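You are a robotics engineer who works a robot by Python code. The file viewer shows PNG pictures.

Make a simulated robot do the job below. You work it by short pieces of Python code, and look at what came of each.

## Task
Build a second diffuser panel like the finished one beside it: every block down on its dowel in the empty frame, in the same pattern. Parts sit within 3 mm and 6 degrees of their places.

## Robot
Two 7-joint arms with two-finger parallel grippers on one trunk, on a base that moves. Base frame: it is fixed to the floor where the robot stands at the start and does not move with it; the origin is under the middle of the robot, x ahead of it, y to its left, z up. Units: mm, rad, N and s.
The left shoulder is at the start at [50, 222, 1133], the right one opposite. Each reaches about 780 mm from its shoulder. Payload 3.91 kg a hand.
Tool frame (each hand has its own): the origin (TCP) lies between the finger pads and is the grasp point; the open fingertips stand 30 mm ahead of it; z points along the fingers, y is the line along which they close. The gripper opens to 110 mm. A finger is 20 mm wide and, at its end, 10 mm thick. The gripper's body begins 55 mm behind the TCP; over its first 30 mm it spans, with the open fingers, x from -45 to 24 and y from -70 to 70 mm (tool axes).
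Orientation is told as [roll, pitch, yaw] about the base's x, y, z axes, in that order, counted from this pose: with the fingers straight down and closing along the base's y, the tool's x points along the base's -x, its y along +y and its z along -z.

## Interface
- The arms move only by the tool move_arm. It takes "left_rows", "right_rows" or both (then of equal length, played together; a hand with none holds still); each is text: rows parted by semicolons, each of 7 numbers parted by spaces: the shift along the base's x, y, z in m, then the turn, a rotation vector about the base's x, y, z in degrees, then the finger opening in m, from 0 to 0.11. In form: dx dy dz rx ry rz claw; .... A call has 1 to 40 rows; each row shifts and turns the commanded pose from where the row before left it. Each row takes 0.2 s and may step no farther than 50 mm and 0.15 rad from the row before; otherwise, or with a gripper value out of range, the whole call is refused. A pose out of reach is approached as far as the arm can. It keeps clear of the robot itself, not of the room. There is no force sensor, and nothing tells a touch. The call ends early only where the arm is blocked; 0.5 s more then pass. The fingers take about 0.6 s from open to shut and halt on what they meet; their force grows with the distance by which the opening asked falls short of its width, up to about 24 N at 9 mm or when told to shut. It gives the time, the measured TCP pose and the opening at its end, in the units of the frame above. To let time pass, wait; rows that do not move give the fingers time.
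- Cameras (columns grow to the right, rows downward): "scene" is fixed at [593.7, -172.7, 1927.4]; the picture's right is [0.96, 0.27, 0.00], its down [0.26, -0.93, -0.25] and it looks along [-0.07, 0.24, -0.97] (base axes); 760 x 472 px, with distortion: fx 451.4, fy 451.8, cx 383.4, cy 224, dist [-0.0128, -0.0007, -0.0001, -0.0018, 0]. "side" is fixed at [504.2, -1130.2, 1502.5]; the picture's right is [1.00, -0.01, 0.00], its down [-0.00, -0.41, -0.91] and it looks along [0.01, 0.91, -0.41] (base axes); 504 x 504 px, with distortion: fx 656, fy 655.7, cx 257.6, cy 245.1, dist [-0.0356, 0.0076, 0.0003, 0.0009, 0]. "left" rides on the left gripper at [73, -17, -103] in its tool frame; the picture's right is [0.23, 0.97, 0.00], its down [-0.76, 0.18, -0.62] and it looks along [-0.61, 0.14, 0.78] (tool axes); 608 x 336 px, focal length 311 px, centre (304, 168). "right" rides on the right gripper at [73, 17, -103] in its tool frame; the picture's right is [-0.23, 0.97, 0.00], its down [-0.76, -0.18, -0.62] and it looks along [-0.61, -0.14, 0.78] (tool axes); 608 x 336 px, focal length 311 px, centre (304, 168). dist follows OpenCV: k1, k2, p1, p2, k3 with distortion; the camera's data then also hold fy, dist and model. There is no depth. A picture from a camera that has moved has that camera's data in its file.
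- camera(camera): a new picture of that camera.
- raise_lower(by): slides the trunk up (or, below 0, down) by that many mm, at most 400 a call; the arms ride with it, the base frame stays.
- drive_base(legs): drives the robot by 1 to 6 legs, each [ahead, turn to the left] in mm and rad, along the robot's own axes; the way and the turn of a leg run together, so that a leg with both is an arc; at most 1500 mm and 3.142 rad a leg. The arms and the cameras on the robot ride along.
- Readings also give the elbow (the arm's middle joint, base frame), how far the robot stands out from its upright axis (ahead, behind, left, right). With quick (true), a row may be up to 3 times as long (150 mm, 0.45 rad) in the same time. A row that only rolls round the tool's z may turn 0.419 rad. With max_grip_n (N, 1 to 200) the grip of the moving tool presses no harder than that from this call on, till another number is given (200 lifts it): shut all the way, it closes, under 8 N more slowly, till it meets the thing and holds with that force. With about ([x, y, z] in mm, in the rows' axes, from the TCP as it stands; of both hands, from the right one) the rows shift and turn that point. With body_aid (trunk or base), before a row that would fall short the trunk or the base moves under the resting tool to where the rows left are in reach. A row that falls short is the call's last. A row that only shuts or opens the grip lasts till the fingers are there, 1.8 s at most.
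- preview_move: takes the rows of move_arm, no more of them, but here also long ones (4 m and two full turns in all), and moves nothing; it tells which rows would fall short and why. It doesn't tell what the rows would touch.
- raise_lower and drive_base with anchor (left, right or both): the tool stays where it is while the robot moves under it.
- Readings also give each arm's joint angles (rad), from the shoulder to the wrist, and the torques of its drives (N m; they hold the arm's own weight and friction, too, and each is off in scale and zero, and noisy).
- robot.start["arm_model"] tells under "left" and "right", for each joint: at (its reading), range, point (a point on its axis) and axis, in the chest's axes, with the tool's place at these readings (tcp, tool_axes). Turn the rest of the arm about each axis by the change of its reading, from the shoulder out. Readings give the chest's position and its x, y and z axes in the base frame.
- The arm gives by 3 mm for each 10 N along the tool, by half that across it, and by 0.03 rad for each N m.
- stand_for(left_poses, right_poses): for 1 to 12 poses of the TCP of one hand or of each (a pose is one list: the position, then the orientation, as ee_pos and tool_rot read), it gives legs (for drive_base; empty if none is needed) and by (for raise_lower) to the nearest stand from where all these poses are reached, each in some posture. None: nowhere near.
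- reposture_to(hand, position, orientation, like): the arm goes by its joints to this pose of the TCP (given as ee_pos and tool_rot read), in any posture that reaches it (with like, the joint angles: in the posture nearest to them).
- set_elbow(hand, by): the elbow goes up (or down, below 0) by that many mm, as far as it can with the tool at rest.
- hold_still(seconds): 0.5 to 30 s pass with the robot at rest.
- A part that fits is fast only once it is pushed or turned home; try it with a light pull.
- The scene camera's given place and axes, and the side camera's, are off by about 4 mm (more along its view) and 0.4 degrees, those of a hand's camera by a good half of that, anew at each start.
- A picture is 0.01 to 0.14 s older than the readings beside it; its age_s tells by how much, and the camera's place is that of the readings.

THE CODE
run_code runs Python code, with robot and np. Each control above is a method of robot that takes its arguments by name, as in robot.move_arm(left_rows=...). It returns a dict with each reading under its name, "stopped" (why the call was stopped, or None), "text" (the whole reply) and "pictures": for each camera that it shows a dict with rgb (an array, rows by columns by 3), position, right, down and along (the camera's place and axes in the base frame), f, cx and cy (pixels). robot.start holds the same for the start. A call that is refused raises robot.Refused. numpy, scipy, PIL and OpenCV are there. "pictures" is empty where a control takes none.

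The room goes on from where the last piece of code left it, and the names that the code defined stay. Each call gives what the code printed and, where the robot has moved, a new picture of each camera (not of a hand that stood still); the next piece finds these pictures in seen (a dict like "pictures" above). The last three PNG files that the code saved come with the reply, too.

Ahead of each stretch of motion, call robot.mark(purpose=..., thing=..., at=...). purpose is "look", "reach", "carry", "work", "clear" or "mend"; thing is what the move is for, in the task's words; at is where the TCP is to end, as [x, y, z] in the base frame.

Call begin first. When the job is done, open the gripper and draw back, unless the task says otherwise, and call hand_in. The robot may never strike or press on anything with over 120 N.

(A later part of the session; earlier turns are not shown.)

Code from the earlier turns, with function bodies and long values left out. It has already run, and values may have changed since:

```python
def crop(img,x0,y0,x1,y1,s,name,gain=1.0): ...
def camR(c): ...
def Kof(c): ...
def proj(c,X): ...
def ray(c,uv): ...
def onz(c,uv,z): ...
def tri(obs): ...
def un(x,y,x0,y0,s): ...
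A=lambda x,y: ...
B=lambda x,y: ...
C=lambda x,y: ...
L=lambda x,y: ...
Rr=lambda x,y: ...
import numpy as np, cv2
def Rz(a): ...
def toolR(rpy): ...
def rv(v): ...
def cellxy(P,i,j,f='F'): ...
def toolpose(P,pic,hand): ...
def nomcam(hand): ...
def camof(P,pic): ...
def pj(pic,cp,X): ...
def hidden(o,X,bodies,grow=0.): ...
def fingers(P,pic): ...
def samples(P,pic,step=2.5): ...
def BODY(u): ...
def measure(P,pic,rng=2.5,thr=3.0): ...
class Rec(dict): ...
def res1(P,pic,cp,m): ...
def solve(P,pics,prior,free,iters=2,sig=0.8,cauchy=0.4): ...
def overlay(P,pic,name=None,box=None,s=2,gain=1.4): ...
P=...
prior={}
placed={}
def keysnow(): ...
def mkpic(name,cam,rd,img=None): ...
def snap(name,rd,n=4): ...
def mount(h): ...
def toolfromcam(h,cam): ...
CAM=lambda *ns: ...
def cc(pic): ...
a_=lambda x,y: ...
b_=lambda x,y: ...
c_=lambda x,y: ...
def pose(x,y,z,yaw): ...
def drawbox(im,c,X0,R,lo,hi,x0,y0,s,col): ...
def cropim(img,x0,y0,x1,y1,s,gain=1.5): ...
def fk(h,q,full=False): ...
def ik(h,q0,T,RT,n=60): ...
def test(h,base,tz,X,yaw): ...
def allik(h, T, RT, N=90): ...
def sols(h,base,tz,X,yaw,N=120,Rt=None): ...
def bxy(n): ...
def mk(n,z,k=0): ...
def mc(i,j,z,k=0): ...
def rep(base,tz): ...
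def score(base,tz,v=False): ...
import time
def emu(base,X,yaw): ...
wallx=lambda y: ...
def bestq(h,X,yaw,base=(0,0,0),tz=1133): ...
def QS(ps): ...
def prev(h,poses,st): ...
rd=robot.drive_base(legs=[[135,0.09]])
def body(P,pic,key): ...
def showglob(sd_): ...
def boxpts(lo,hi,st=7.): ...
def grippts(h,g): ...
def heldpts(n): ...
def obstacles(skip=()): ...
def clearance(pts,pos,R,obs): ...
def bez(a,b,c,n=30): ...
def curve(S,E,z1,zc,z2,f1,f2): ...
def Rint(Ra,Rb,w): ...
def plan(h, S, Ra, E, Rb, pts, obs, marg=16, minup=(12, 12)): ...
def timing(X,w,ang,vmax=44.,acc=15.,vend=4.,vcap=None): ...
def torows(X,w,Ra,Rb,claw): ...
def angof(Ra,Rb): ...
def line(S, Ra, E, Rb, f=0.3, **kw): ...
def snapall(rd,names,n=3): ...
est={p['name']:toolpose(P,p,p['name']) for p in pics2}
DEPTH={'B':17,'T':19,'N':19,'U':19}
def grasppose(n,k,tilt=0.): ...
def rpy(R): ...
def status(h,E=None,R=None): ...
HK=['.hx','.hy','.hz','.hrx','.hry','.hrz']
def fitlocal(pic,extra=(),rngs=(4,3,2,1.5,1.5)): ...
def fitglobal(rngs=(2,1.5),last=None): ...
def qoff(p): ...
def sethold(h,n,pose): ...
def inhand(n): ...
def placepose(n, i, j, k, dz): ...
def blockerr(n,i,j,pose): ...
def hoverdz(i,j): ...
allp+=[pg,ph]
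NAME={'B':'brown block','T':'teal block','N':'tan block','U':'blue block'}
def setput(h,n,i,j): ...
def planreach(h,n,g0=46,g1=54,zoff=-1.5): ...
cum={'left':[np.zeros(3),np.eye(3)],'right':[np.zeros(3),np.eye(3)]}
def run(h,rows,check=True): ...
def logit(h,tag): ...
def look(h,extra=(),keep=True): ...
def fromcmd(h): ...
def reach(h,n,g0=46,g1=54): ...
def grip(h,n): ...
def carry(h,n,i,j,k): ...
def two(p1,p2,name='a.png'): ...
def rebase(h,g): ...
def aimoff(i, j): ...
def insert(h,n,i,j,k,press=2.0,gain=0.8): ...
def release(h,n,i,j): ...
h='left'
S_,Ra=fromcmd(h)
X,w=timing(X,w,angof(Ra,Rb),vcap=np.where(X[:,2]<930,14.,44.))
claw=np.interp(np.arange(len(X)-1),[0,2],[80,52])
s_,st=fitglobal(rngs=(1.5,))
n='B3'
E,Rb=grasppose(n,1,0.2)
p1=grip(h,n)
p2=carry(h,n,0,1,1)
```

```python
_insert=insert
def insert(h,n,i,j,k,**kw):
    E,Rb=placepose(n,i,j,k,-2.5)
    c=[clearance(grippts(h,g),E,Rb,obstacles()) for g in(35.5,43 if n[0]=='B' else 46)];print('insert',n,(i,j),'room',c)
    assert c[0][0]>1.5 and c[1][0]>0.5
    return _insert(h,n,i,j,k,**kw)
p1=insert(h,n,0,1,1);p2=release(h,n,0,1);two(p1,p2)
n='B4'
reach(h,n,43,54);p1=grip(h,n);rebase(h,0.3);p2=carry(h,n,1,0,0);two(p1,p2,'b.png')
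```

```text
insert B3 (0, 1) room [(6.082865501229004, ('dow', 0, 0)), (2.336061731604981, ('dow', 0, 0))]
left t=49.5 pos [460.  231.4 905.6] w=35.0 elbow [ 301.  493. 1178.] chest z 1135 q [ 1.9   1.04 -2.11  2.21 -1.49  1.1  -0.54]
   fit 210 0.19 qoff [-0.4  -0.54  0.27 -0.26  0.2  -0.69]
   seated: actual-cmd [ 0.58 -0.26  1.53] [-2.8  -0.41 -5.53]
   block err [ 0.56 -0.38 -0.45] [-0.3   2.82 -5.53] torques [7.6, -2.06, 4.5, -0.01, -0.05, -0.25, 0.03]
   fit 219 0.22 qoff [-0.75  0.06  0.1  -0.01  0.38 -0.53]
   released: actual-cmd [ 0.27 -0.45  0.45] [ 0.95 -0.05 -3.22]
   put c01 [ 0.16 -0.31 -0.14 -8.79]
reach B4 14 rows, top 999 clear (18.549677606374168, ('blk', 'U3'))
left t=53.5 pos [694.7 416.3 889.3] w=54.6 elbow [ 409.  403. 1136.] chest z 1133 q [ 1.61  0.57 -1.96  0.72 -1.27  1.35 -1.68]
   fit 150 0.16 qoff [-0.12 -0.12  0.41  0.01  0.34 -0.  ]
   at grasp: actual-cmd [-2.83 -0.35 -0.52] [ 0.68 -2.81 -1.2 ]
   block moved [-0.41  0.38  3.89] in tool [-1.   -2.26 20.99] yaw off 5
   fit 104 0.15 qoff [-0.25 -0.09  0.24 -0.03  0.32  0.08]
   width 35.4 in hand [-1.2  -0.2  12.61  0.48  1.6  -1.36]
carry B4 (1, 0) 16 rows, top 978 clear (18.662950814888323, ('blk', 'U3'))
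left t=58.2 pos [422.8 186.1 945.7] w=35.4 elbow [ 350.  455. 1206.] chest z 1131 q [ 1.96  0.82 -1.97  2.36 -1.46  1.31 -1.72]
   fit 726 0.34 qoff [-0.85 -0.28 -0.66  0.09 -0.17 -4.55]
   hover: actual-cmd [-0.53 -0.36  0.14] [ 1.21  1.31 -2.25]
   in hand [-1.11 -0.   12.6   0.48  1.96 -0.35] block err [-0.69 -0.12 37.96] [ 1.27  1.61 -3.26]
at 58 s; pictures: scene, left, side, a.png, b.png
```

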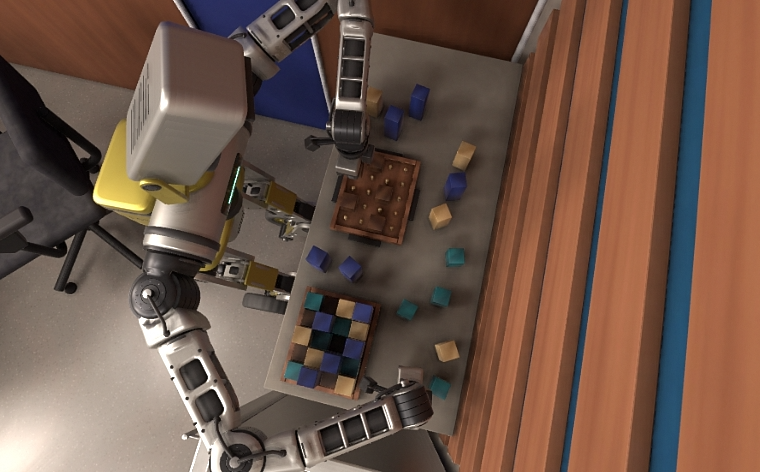

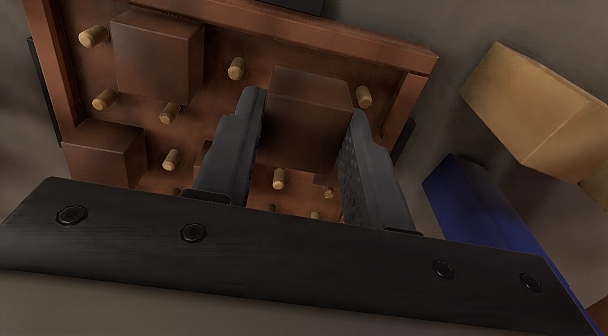

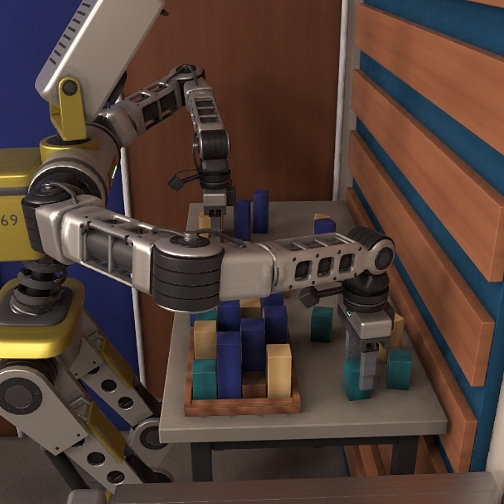

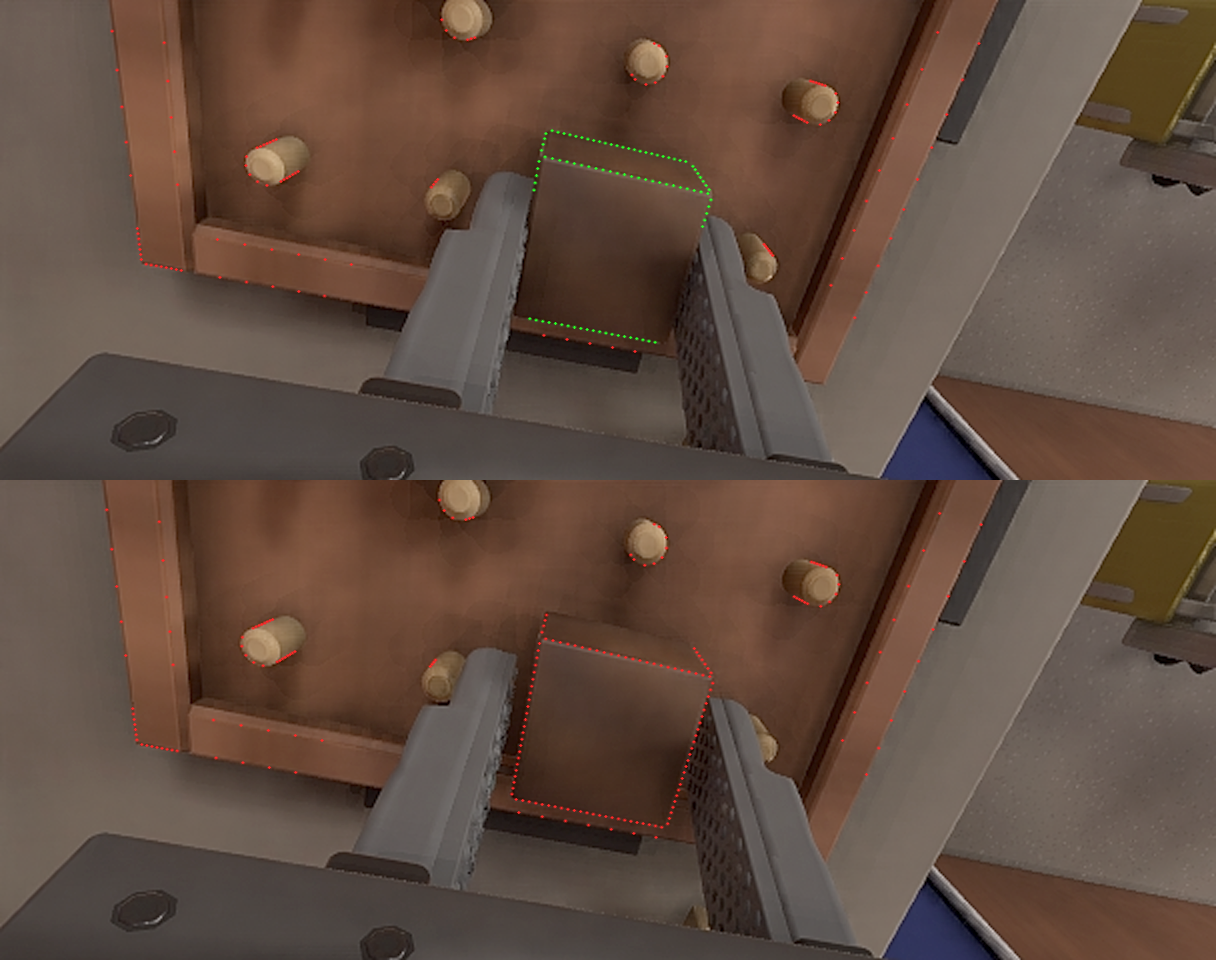

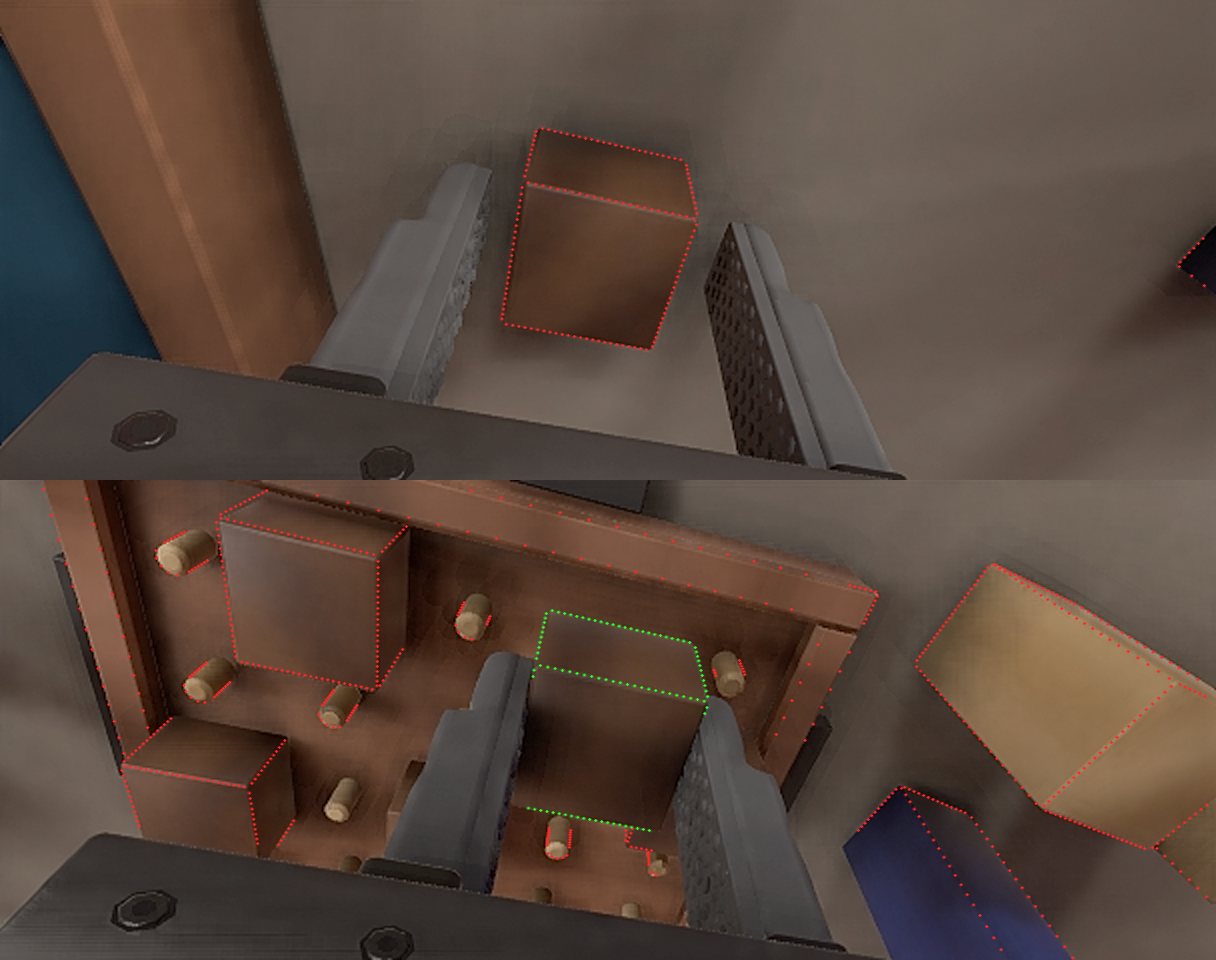

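```python
t0=time.time();s_,st=fitglobal(rngs=(2,1.5,1.5));showglob(s_);print(st,time.time()-t0);est[h]=toolpose(P,p2,h);print(blockerr(n,1,0,est[h]),qoff(p2))
for hh in('left','right'): print(hh,np.mean([qoff(p) for p in allp[2:] if p['name']==hh],0),np.std([qoff(p) for p in allp[2:] if p['name']==hh],0))
print({c:np.array([P['c%d%d.x'%c],P['c%d%d.y'%c],P['c%d%d.z'%c],1000*P['c%d%d.a'%c]]) for c in placed})
p1=insert(h,n,1,0,0);p2=release(h,n,1,0);two(p1,p2)
_gp=grasppose
OFF={'T1':np.array([2.,-0.6,0])}
def grasppose(n,k,tilt=0.):
    E,R=_gp(n,k,tilt);return E+OFF.get(n,0),R
n='T1'
reach(h,n,43,54);p1=grip(h,n);rebase(h,0.1);p2=carry(h,n,0,0,0);two(p1,p2,'b.png')
```

```text
zt=848.430(0.20) w=35.425(0.03) hB=28.853(0.08) hT=53.962(0.10) hN=79.055(0.11) hU=103.946(0.11) p=37.953(0.02) fl=16.193(0.13) gap=3.092(0.07) rt=9.879(0.09) rh=23.487(0.12) F.x=482.072(0.14) F.y=150.127(0.12) F.a=0.042(0.00) G.x=483.201(0.25) G.y=-214.268(0.22) G.a=0.040(0.00) dh=13.837(0.15) dr=3.988(0.01) fx=9.727(0.06) fy=0.299(0.10) fz=29.938(0.22)
scene [ 0.89  1.78 -1.38  6.84  0.83  1.62] [2.   1.6  0.93 1.53 1.9  0.78]
side [ 3.28  0.94 -3.39  0.7   0.68 -0.29] [0.96 0.88 0.95 0.58 0.69 0.86]
left [-1.89  1.62  2.81  3.37  2.23  2.93] [0.15 0.11 0.18 0.62 0.61 0.55]
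right [-0.26 -0.92  0.95 -1.83 -2.8  -0.11] [0.16 0.11 0.19 0.64 0.58 0.54]
(15391, 0.20401679493322145) 9.015528678894043
(array([-0.99, -0.07, 38.18]), array([ 0.32,  1.66, -0.36])) [-0.86 -0.04 -0.55 -0.73 -0.45 -2.33]
left [-0.11 -0.05  0.06 -0.13  0.05  0.19] [0.47 0.41 0.43 0.52 0.44 1.29]
right [ 0.18  0.03 -0.01  0.08 -0.15 -0.17] [0.43 0.65 0.33 0.47 0.62 0.61]
{(3, 0): array([-0.59, -0.16,  0.06, -9.64]), (4, 2): array([ 0.61,  0.02, -0.22,  4.11]), (2, 2): array([0.17, 0.26, 0.2 , 2.07]), (0, 1): array([ 0.36, -0.36,  0.03, -6.48])}
insert B4 (1, 0) room [(6.20443559187306, ('dow', 0, 0)), (2.457593914002426, ('dow', 0, 0))]
left t=60.0 pos [423.7 185.7 908. ] w=35.4 elbow [ 360.  454. 1191.] chest z 1134 q [ 1.87  0.8  -2.05  2.35 -1.61  1.24 -1.69]
   fit 612 0.26 qoff [-0.19  0.56 -1.33  0.89 -0.52 -2.08]
   seated: actual-cmd [0.48 0.38 2.06] [ 0.03 -4.93 -1.55]
   block err [0.68 0.38 0.06] [-0.17 -4.93 -1.55] torques [8.38, -0.82, 3.61, -0.37, -0.07, -0.09, -0.06]
   fit 595 0.28 qoff [-0.24 -0.57 -0.47  0.07 -0.84 -2.84]
   released: actual-cmd [ 0.82  0.39 -0.18] [ 0.23 -3.63 -0.46]
   put c10 [0.56 0.41 0.23 5.95]
reach T1 14 rows, top 983 clear (18.66153060370389, ('blk', 'N5'))
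left t=63.7 pos [707.2  46.6 914. ] w=54.4 elbow [ 463.  193. 1136.] chest z 1132 q [ 1.61 -0.16 -1.88  0.56 -1.29  1.44 -2.25]
   fit 375 0.22 qoff [ 1.09  0.9   0.01 -0.89  1.05  2.52]
   at grasp: actual-cmd [ 0.9  -0.03  0.45] [ 1.9   0.39 -0.91]
   block moved [-0.01 -0.14 -1.05] in tool [ 2.65  1.26 20.95] yaw off 0
   fit 340 0.23 qoff [ 1.08  0.87  0.15 -0.55  0.35  2.02]
   width 34.8 in hand [ 2.76 -0.08 11.42 -0.38  0.38  0.38]
carry T1 (0, 0) 14 rows, top 1012 clear (17.224880738602565, ('blk', 'N5'))
left t=67.9 pos [426.6 226.1 968.5] w=34.8 elbow [ 310.  486. 1203.] chest z 1134 q [ 2.01  1.   -1.95  2.36 -1.41  1.4  -1.88]
   fit 1014 0.28 qoff [-1.03 -0.63 -0.57  0.47  1.86 -1.02]
   hover: actual-cmd [ 0.59  1.61 -0.74] [-1.46 -3.08  2.04]
   in hand [ 2.86 -0.09 11.29  0.61  0.68 -0.23] block err [ 0.68  1.43 37.23] [-2.59 -2.71  2.64]
at 68 s; pictures: scene, left, side, a.png, b.png
```

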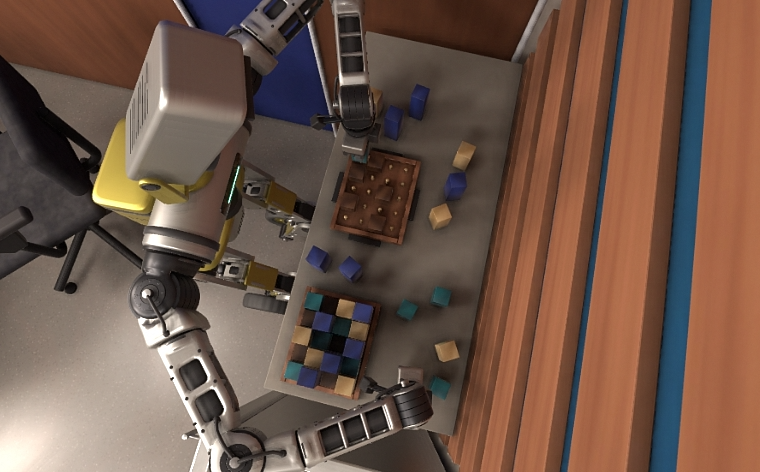

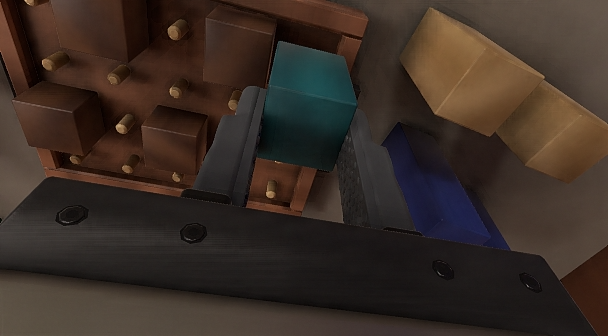

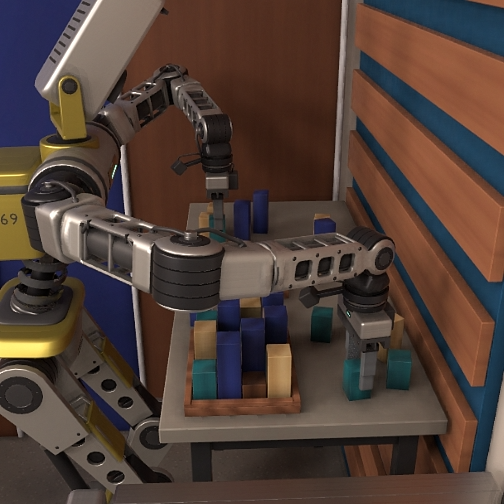

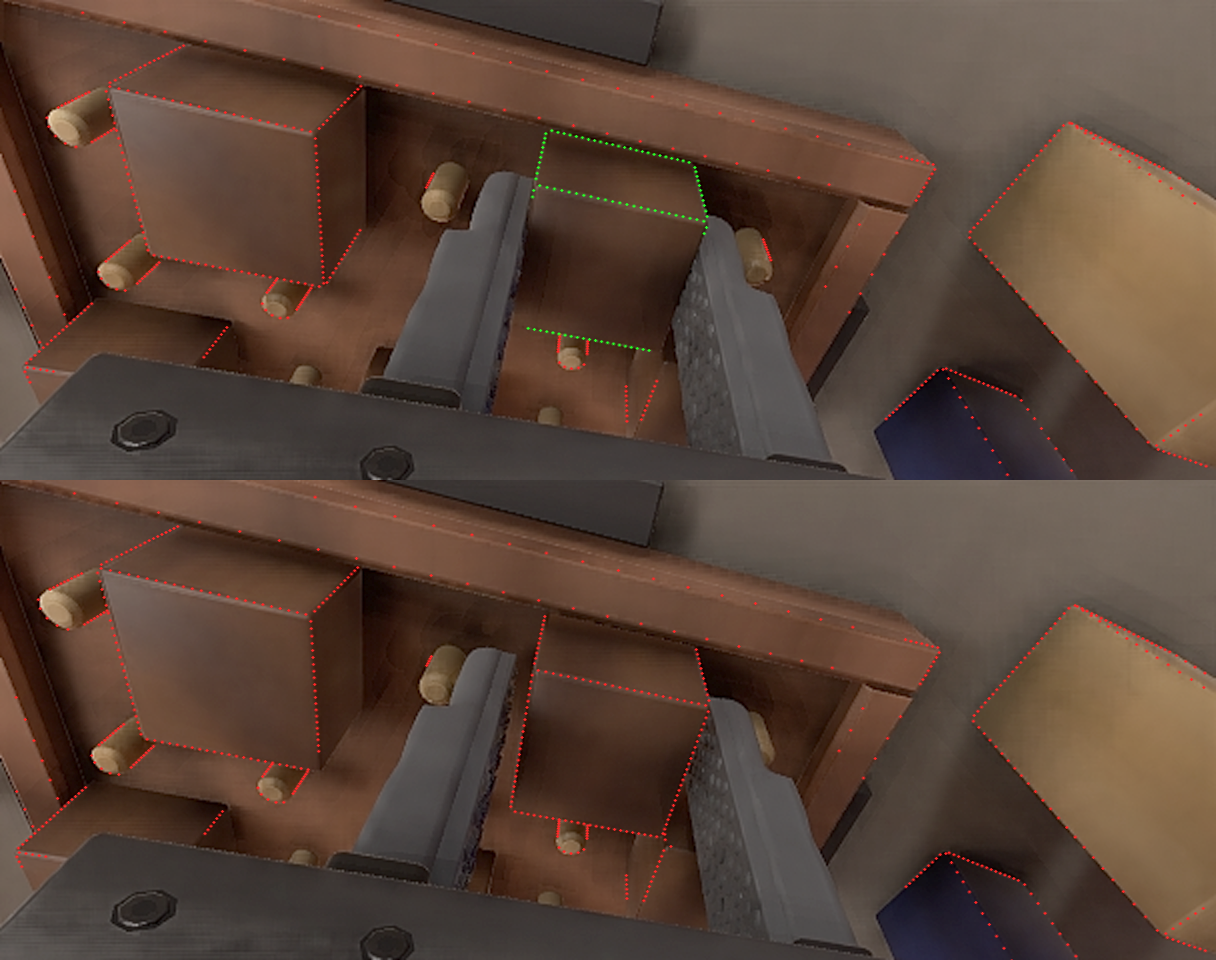

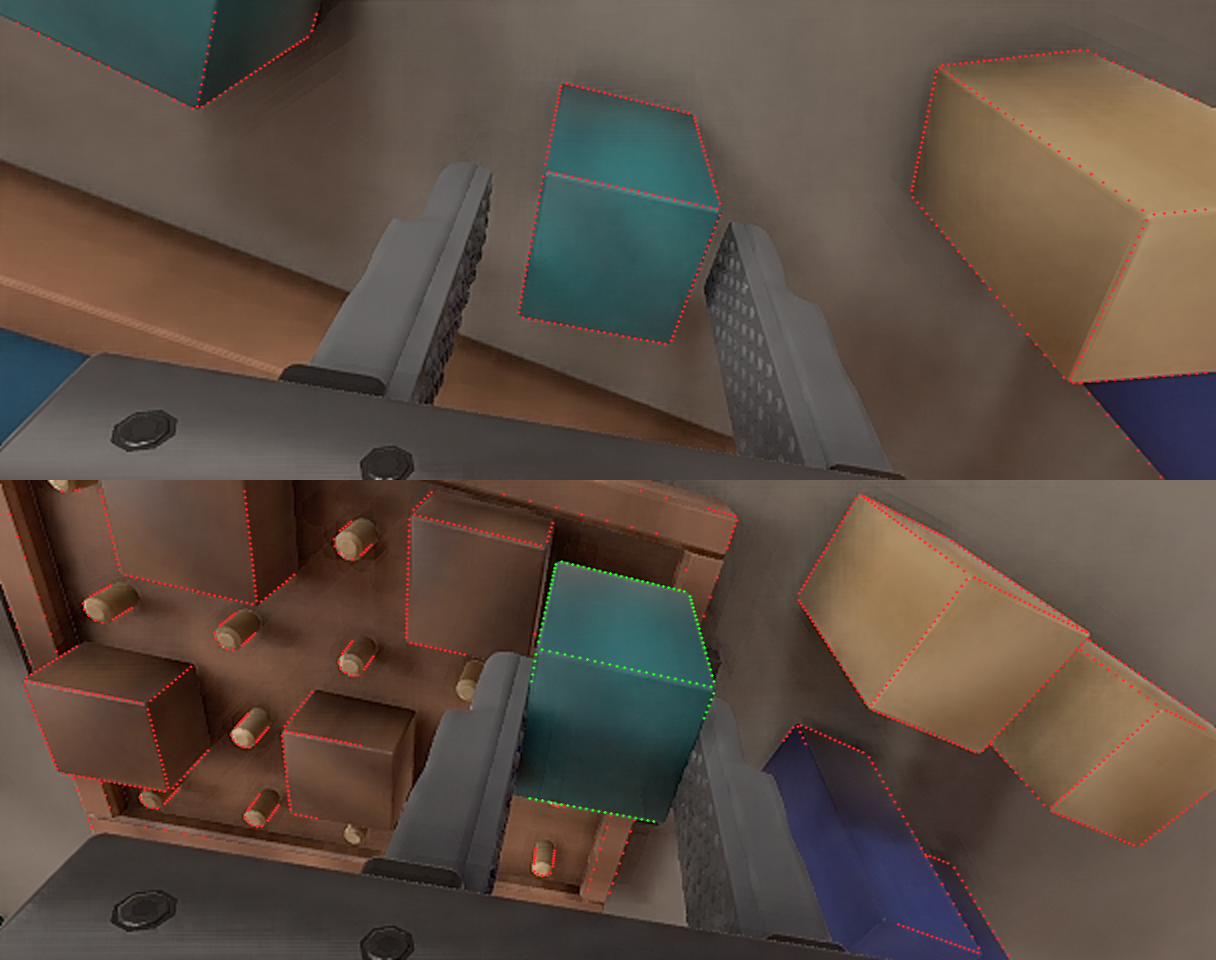

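```python
_aim=aimoff
BIAS={'left':np.array([-0.4,0,0]),'right':np.array([0,0,0.])}
def aimoff(i,j):
    o=_aim(i,j)+BIAS[h]
    o=o+0.25*np.array([(j==3)*1.-(j==0),(i==0)*1.-(i==4),0])
    return o
p1=insert(h,n,0,0,0,gain=0.75);p2=release(h,n,0,0);two(p1,p2)
for m in('N2','N3','N4','N5'): 
    E,Rb=grasppose(m,0);print(m,prev('left',[(E,Rb)],fromcmd('left'))[:200])
```

```text
insert T1 (0, 0) room [(3.6525389871402627, ('put', 1, 0)), (3.6493177117759092, ('put', 1, 0))]
left t=69.6 pos [425.  224.  930.5] w=34.8 elbow [ 320.  485. 1184.] chest z 1134 q [ 1.91  0.97 -2.    2.36 -1.54  1.34 -1.84]
   fit 825 0.25 qoff [-0.44 -0.4  -0.2  -0.51 -0.26 -2.21]
   seated: actual-cmd [ 0.17 -1.08  1.83] [ 2.83 -2.12 -2.85]
   block err [-0.25 -0.52 -0.17] [ 2.75 -2.23 -2.85] torques [6.67, -0.9, 3.41, -0.02, 0.11, -0.23, -0.04]
   fit 828 0.25 qoff [-0.4  -0.15  0.32  0.21 -0.08 -1.85]
   released: actual-cmd [-1.05 -1.35  0.42] [ 2.21 -0.65 -2.96]
   put c00 [-0.37 -0.48  0.04  2.73]
N2 every row is in reach
N3 every row is in reach
N4 every row is in reach
N5 every row is in reach
at 70 s; pictures: scene, left, side, a.png
```

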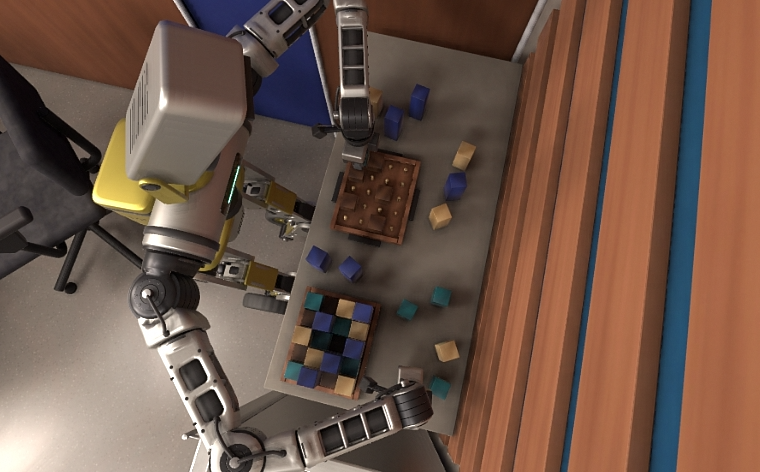

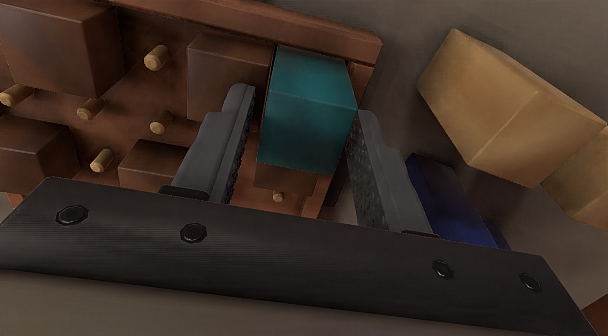

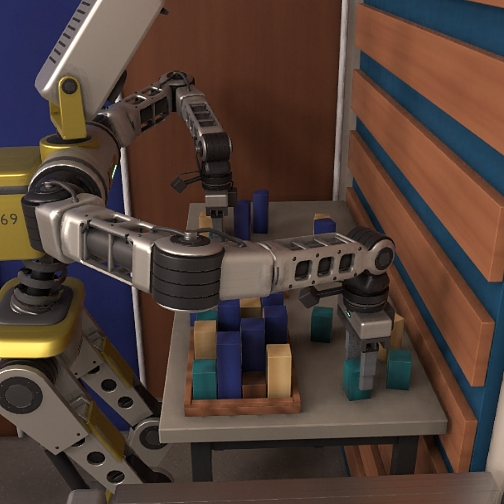

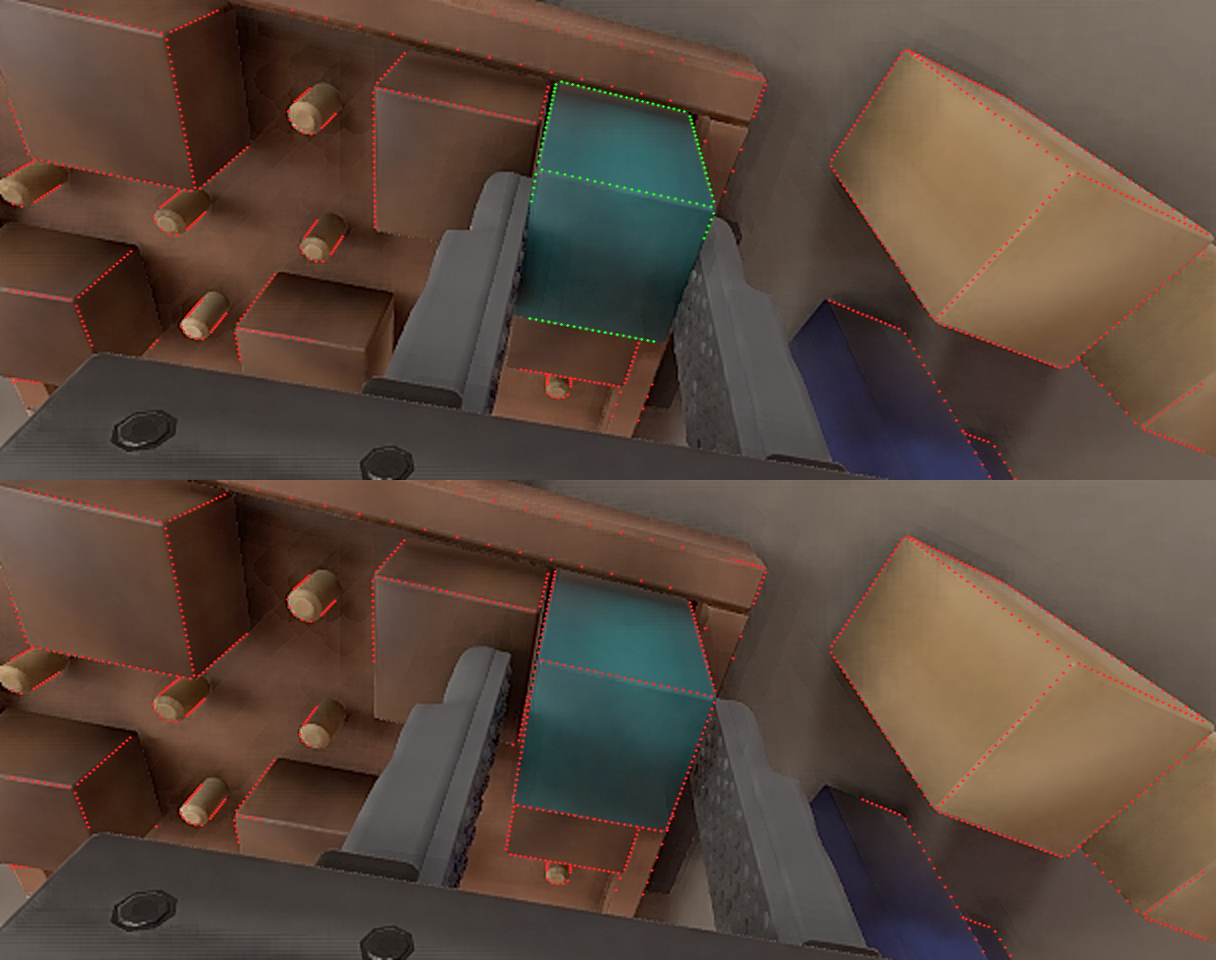

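```python
rebase('left',0.5)
reach('left','N2')
h='right';n='T4'
p1=grip(h,n);rebase(h,0.3);p2=carry(h,n,3,3,0);two(p1,p2,'b.png')
```

```text
reach N2 10 rows, top 988 clear (25.77947475057125, ('blk', 'N3'))
left t=72.6 pos [411.9 374.8 939.4] w=53.9 elbow [ 169.  529. 1135.] chest z 1131 q [ 1.96  1.53 -1.97  2.26 -1.57  1.55 -2.63]
   fit 211 0.22 qoff [ 0.68  1.17  0.23  0.26 -0.41 -0.23]
   at grasp: actual-cmd [ 1.12  0.4  -0.74] [-1.39  1.12 -2.04]
   block moved [ -0.25   0.03 -13.2 ] in tool [ 1.13 -0.18 19.79] yaw off -11
   fit 176 0.17 qoff [ 0.72  1.07  0.22  0.43 -0.47  0.24]
   width 35.1 in hand [ 1.3   0.35 10.33 -0.76 -2.15  3.77]
carry T4 (3, 3) 15 rows, top 1001 clear (26.212435630323114, ('blk', 'T3'))
right t=77.0 pos [541.4 113.4 967.3] w=35.1 elbow [ 499. -170. 1176.] chest z 1132 q [ 1.73  0.02 -1.68  1.44 -1.4   1.49 -1.7 ]
   fit 605 0.32 qoff [-0.49  0.31  0.09 -0.63 -1.18  1.03]
   hover: actual-cmd [-0.58  0.    0.33] [ 2.87 -0.97  4.51]
   in hand [ 1.46  0.2  10.13 -1.33 -1.21  3.25] block err [-0.73  0.05 38.39] [ 3.39 -0.16  5.03]
at 77 s; pictures: scene, right, left, side, b.png
```

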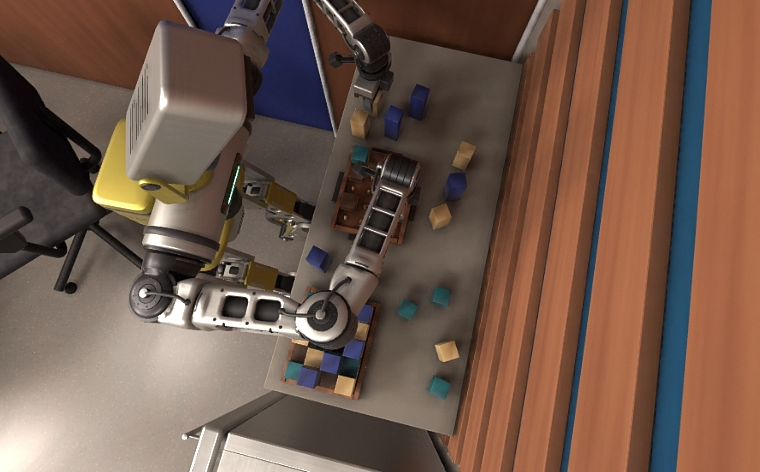

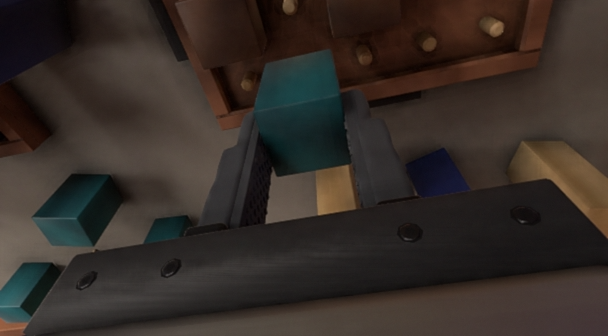

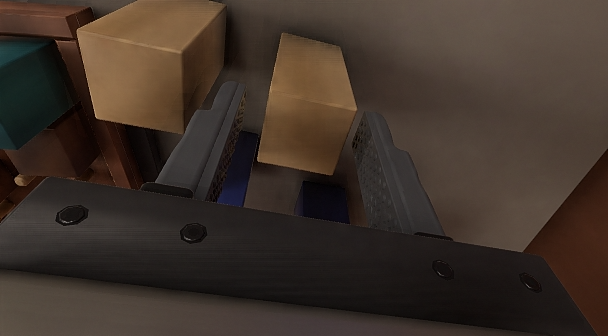

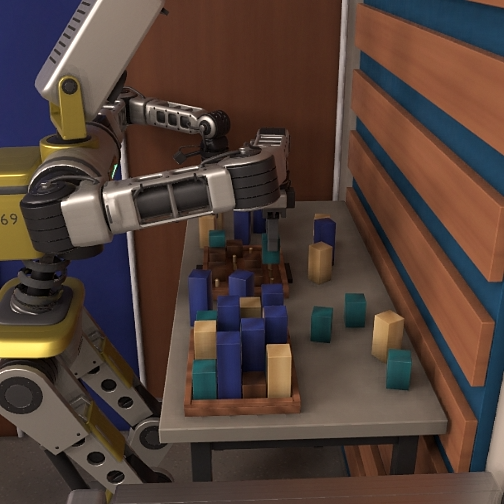

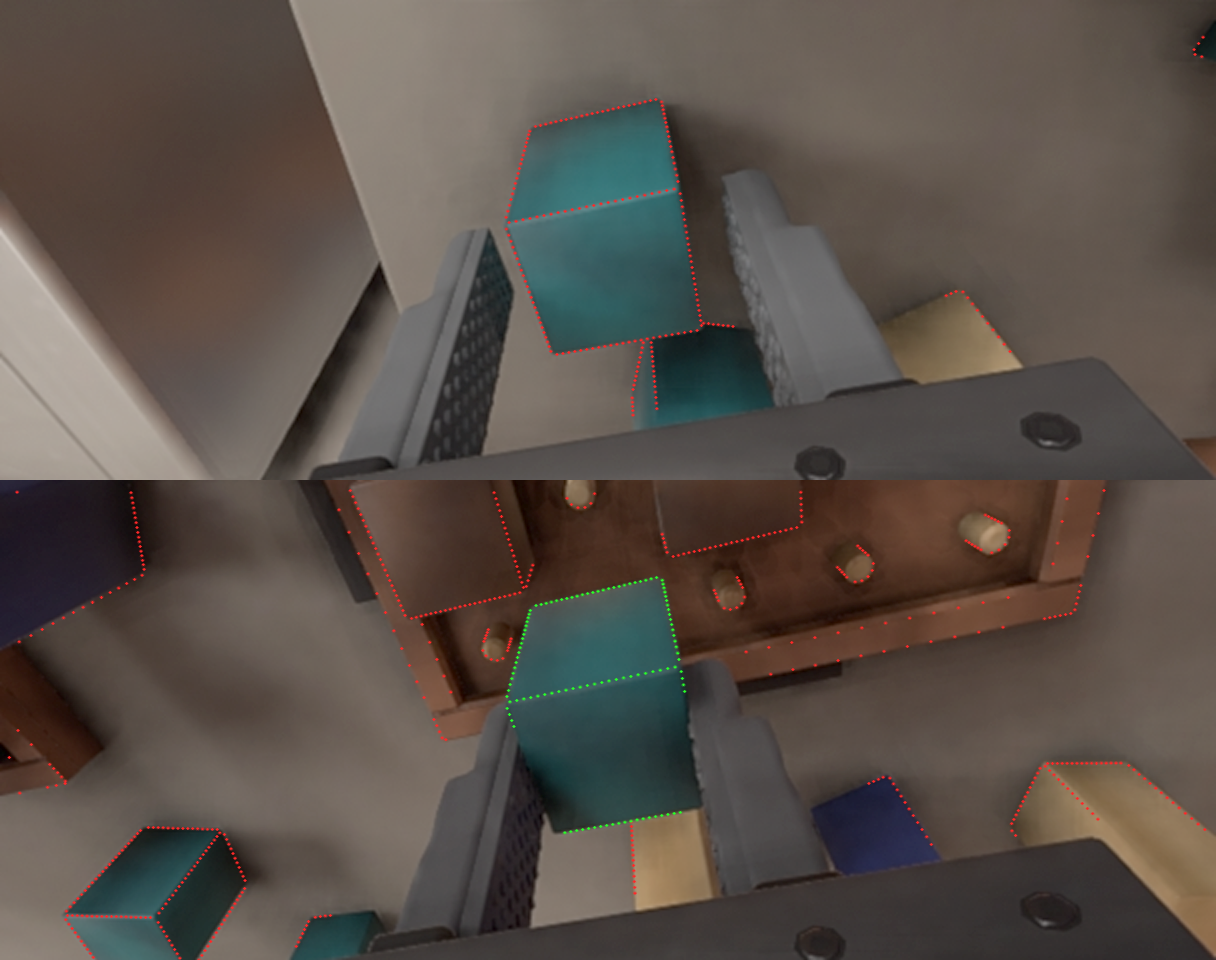

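```python
import inspect
def grip(h,n):
    b0=np.array([P[n+'.x'],P[n+'.y'],P[n+'.a']*1000])
    for s,sd in(('.x',1.),('.y',1.),('.a',.02)): prior[n+s]=(P[n+s],sd)
    p=look(h,[n+s for s in('.x','.y','.a')]);logit(h,'at grasp')
    for s in('.x','.y','.a'): prior.pop(n+s)
    pos,R=est[h];t=R.T@(np.array([P[n+'.x'],P[n+'.y'],P['zt']+P['h'+n[0]]-DEPTH[n[0]]/2])-pos)
    ye=(P[n+'.a']-np.arctan2(-R[0,1],R[1,1])+np.pi/4)%(np.pi/2)-np.pi/4
    print('   block moved',np.array([P[n+'.x'],P[n+'.y'],P[n+'.a']*1000])-b0,'in tool',t,'yaw off',round(ye*1000))
    assert abs(t[0])<6 and abs(t[1])<3.5 and abs(ye)<0.06
    gp=est[h]
    robot.mark(purpose='reach',thing=NAME[n[0]],at=list(map(float,pos)))
    run(h,['0 0 0 0 0 0 0'],check=False);assert 33<rd[h+'_gripper_width']<37.5,rd[h+'_gripper_width']
    sethold(h,n,gp);look(h,[n+s for s in HK]);print('   width',rd[h+'_gripper_width'],'in hand',inhand(n))
    return p
p1=insert(h,n,3,3,0,gain=0.5);p2=release(h,n,3,3);rebase(h,0.4);two(p1,p2)
OFF['T5']=np.array([-3.,0.5,0]);n='T5'
reach(h,n);p1=grip(h,n);rebase(h,0.15);p2=carry(h,n,4,0,0);two(p1,p2,'b.png')
```

```text
insert T4 (3, 3) room [(11.597942604242922, ('put', 4, 2)), (11.595361272257582, ('put', 4, 2))]
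right t=78.5 pos [542.6 113.1 928.7] w=35.1 elbow [ 499. -169. 1162.] chest z 1133 q [ 1.69  0.01 -1.75  1.44 -1.43  1.41 -1.7 ]
   fit 524 0.28 qoff [-1.3   0.55 -0.22  0.28 -1.78  0.65]
   seated: actual-cmd [-0.67 -0.37  1.77] [ 4.51 -1.89  4.82]
   block err [-0.3  -0.08 -0.23] [ 4.43 -2.09  4.81] torques [14.71, 0.78, 4.34, -0.34, 0.24, -0.11, 0.01]
   fit 556 0.24 qoff [-0.24  0.17 -0.13  0.5  -2.33  1.76]
   released: actual-cmd [-0.85 -0.19  0.45] [ 2.27 -1.27 -4.07]
   put c33 [-0.6  -0.03  0.11 -0.72]
reach T5 16 rows, top 1002 clear (23.813224109430948, ('blk', 'N1'))
right t=82.8 pos [ 737.8 -243.3  913.1] w=53.8 elbow [ 472. -346. 1137.] chest z 1135 q [ 1.59  0.63 -1.74  0.99 -1.48  1.45 -2.53]
   fit 266 0.2 qoff [ 0.29  1.2  -0.55 -0.09  0.77 -0.77]
   at grasp: actual-cmd [ 0.78 -0.1  -0.54] [-1.5   3.95 -1.47]
   block moved [0.24 0.51 2.92] in tool [-2.48  0.57 19.95] yaw off 4
   fit 218 0.18 qoff [ 0.05  0.99 -1.02 -0.35  0.46 -0.68]
   width 34.8 in hand [-2.59  0.27 10.56 -0.42 -4.3  -1.49]
carry T5 (4, 0) 17 rows, top 1051 clear (19.31963213261818, ('blk', 'N1'))
right t=87.1 pos [426.2  71.2 968.5] w=34.8 elbow [ 493. -207. 1208.] chest z 1132 q [ 1.84  0.14 -1.71  1.96 -1.36  1.38 -1.3 ]
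   fit 1032 0.35 qoff [-0.12 -0.37 -1.2  -1.97  0.08  0.26]
   hover: actual-cmd [ 0.41 -0.5   0.05] [-1.32  0.25 -1.21]
   in hand [-2.39  0.08 10.36 -0.82 -3.31 -0.73] block err [ 0.16 -0.76 38.11] [-0.9   1.3  -1.98]
at 87 s; pictures: scene, right, side, a.png, b.png
```

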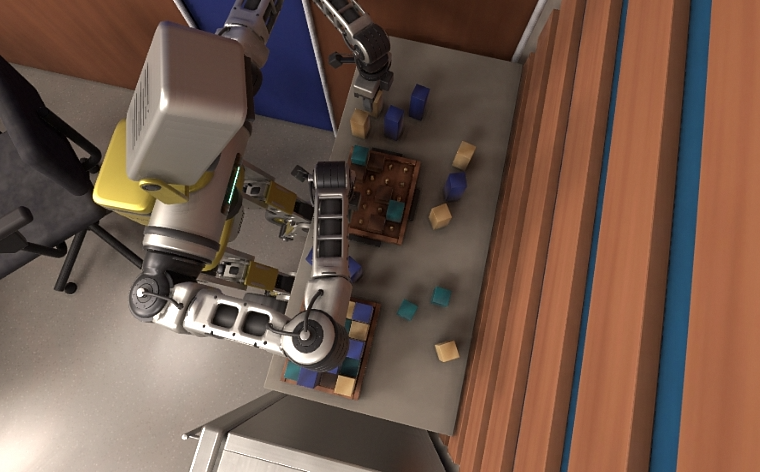

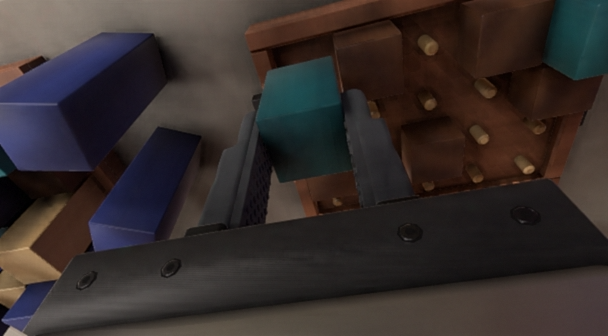

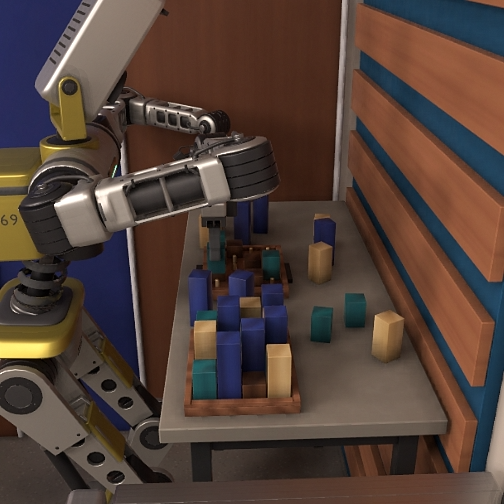

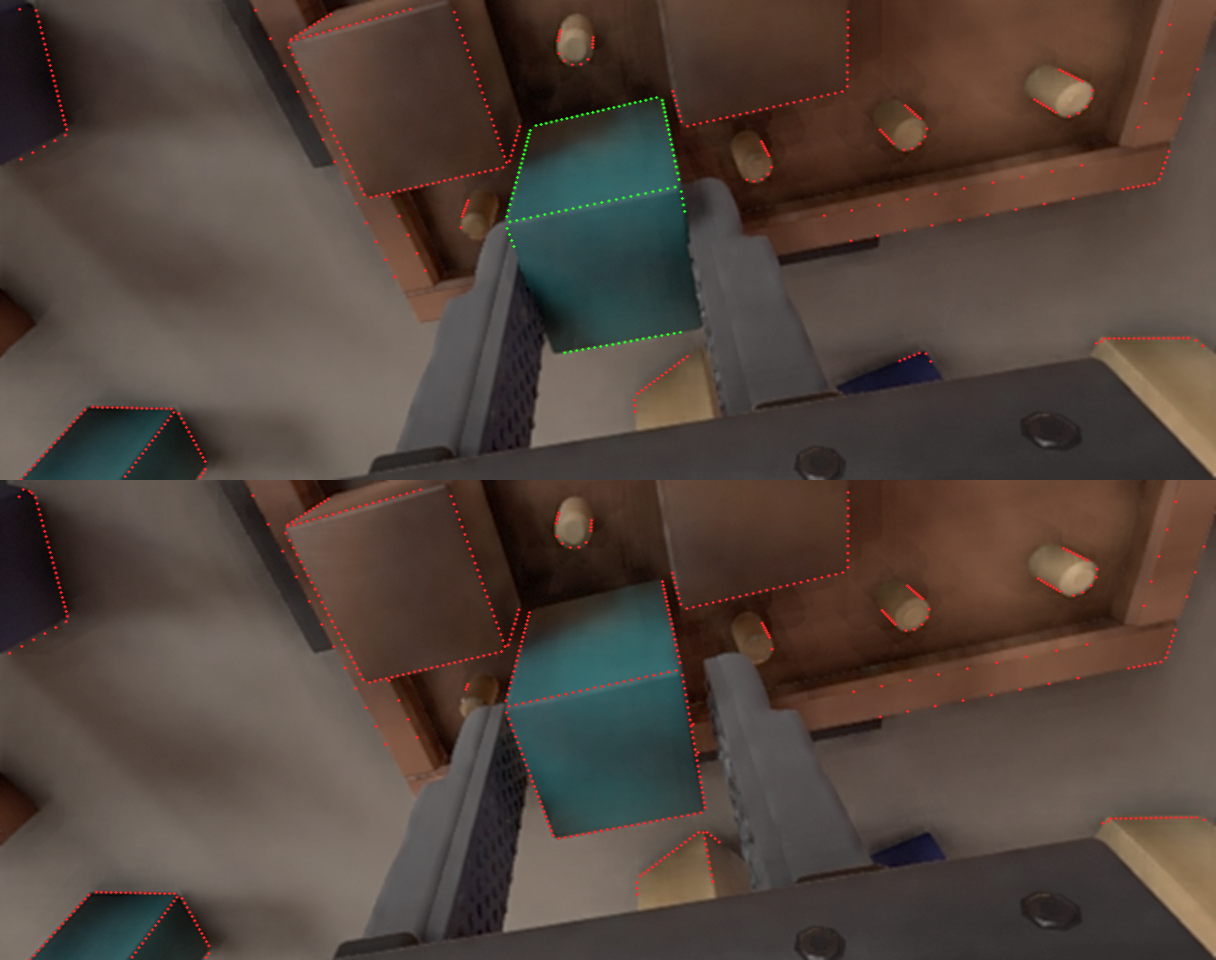

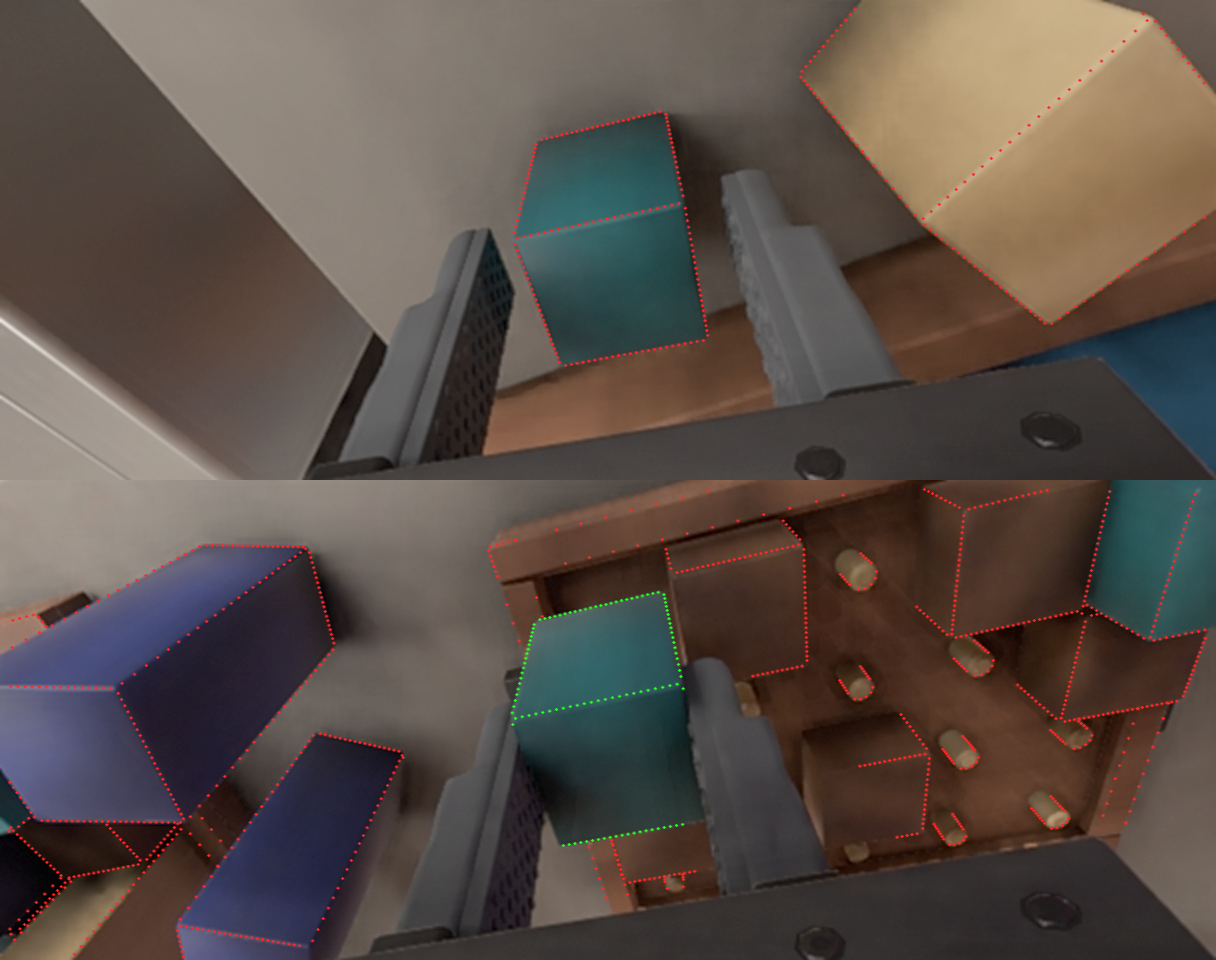

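```python
def refit(p=None,**kw):
    s_,st=fitglobal(**kw);print('global',st,'F',np.array([P['F.x'],P['F.y'],P['F.a']*1000]),'p',round(P['p'],3))
    if p is not None: est[p['name']]=toolpose(P,p,p['name']);print('   qoff',qoff(p))
    return s_
def puts(): 
    for c,nn in sorted(placed.items()): print('  ',c,nn,np.array([P['c%d%d.x'%c],P['c%d%d.y'%c],P['c%d%d.z'%c],np.degrees(P['c%d%d.a'%c])]))
s_=refit(p2);showglob(s_);print(blockerr(n,4,0,est[h]))
p1=insert(h,n,4,0,0,gain=0.5);p2=release(h,n,4,0);rebase(h,0.4);two(p1,p2)
n='T3'
reach(h,n);p1=grip(h,n);rebase(h,0.2);p2=carry(h,n,2,1,0);two(p1,p2,'b.png')
```

```text
global (23617, 0.21635035354003257) F [482.26 150.1   40.92] p 37.959
   qoff [-0.11 -0.54 -1.07 -1.2   0.22  0.18]
zt=848.523(0.16) w=35.464(0.02) hB=28.799(0.07) hT=53.942(0.07) hN=79.092(0.07) hU=104.020(0.09) p=37.959(0.02) fl=16.141(0.11) gap=3.089(0.06) rt=9.864(0.08) rh=23.455(0.10) F.x=482.257(0.13) F.y=150.101(0.10) F.a=0.041(0.00) G.x=482.758(0.20) G.y=-214.538(0.18) G.a=0.039(0.00) dh=13.863(0.12) dr=3.990(0.01) fx=9.734(0.06) fy=0.344(0.09) fz=30.019(0.20)
scene [ 0.56  1.28 -0.91  6.68  0.62  0.68] [1.99 1.58 0.85 1.5  1.89 0.71]
side [ 2.    0.29 -3.23  0.59 -0.17 -0.86] [0.86 0.71 0.87 0.57 0.63 0.82]
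left [-1.93  1.67  2.74  2.65  2.74  2.19] [0.13 0.1  0.15 0.47 0.48 0.44]
right [-0.17 -0.77  0.95 -1.6  -1.74 -0.85] [0.14 0.09 0.15 0.51 0.46 0.43]
(array([ 0.1 , -0.81, 38.13]), array([-0.19,  0.77, -0.42]))
insert T5 (4, 0) room [(3.1566931041768296, ('put', 3, 0)), (3.1526727329316966, ('put', 3, 0))]
right t=88.8 pos [426.9  71.5 929.5] w=34.8 elbow [ 498. -199. 1186.] chest z 1132 q [ 1.77  0.12 -1.78  1.96 -1.45  1.32 -1.28]
   fit 754 0.33 qoff [-0.51 -0.22 -0.68 -0.99  0.19  0.5 ]
   seated: actual-cmd [0.38 0.24 1.72] [-0.77 -0.83 -0.47]
   block err [ 0.19 -0.16 -0.28] [-0.8  -0.8  -0.47] torques [11.81, 1.16, 3.43, -0.48, -0.01, -0.21, 0.01]
   fit 728 0.31 qoff [ 0.19  0.64 -0.29 -0.87 -0.39  0.16]
   released: actual-cmd [ 0.34  0.42 -0.64] [-1.43 -0.52 -0.54]
   put c40 [-0.03 -0.1   0.32 -1.88]
reach T3 13 rows, top 1002 clear (18.941522821796568, ('blk', 'U2'))
right t=92.6 pos [ 629.4 -101.3  913.2] w=53.8 elbow [ 475. -341. 1158.] chest z 1131 q [ 1.7   0.6  -1.84  1.59 -1.47  1.38 -1.87]
   fit 269 0.17 qoff [-0.   -0.26 -0.29 -0.09 -0.7   0.4 ]
   at grasp: actual-cmd [ 1.17 -0.02 -0.16] [-0.36  1.71  1.38]
   block moved [-0.28  0.15 -0.51] in tool [ 1.42 -0.14 20.34] yaw off -2
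   fit 255 0.18 qoff [-0.06 -0.34 -0.38 -0.15 -0.76  0.68]
   width 35.0 in hand [ 1.63  0.2  10.88 -0.76 -1.58 -0.01]
carry T3 (2, 1) 12 rows, top 1001 clear (17.065216763620036, ('put', 3, 3))
right t=95.9 pos [466.3 148.6 967.4] w=35.0 elbow [ 486. -137. 1198.] chest z 1131 q [ 1.8  -0.1  -1.7   1.55 -1.33  1.43 -1.48]
   fit 828 0.28 qoff [-0.79  1.08 -0.46  0.22 -0.25  1.72]
   hover: actual-cmd [0.11 0.36 0.26] [-3.71  3.08  4.78]
   in hand [ 1.82  0.1  10.52 -1.45  0.21  2.1 ] block err [-0.37  0.04 38.43] [-2.89  5.02  2.65]
at 96 s; pictures: scene, right, side, a.png, b.png
```

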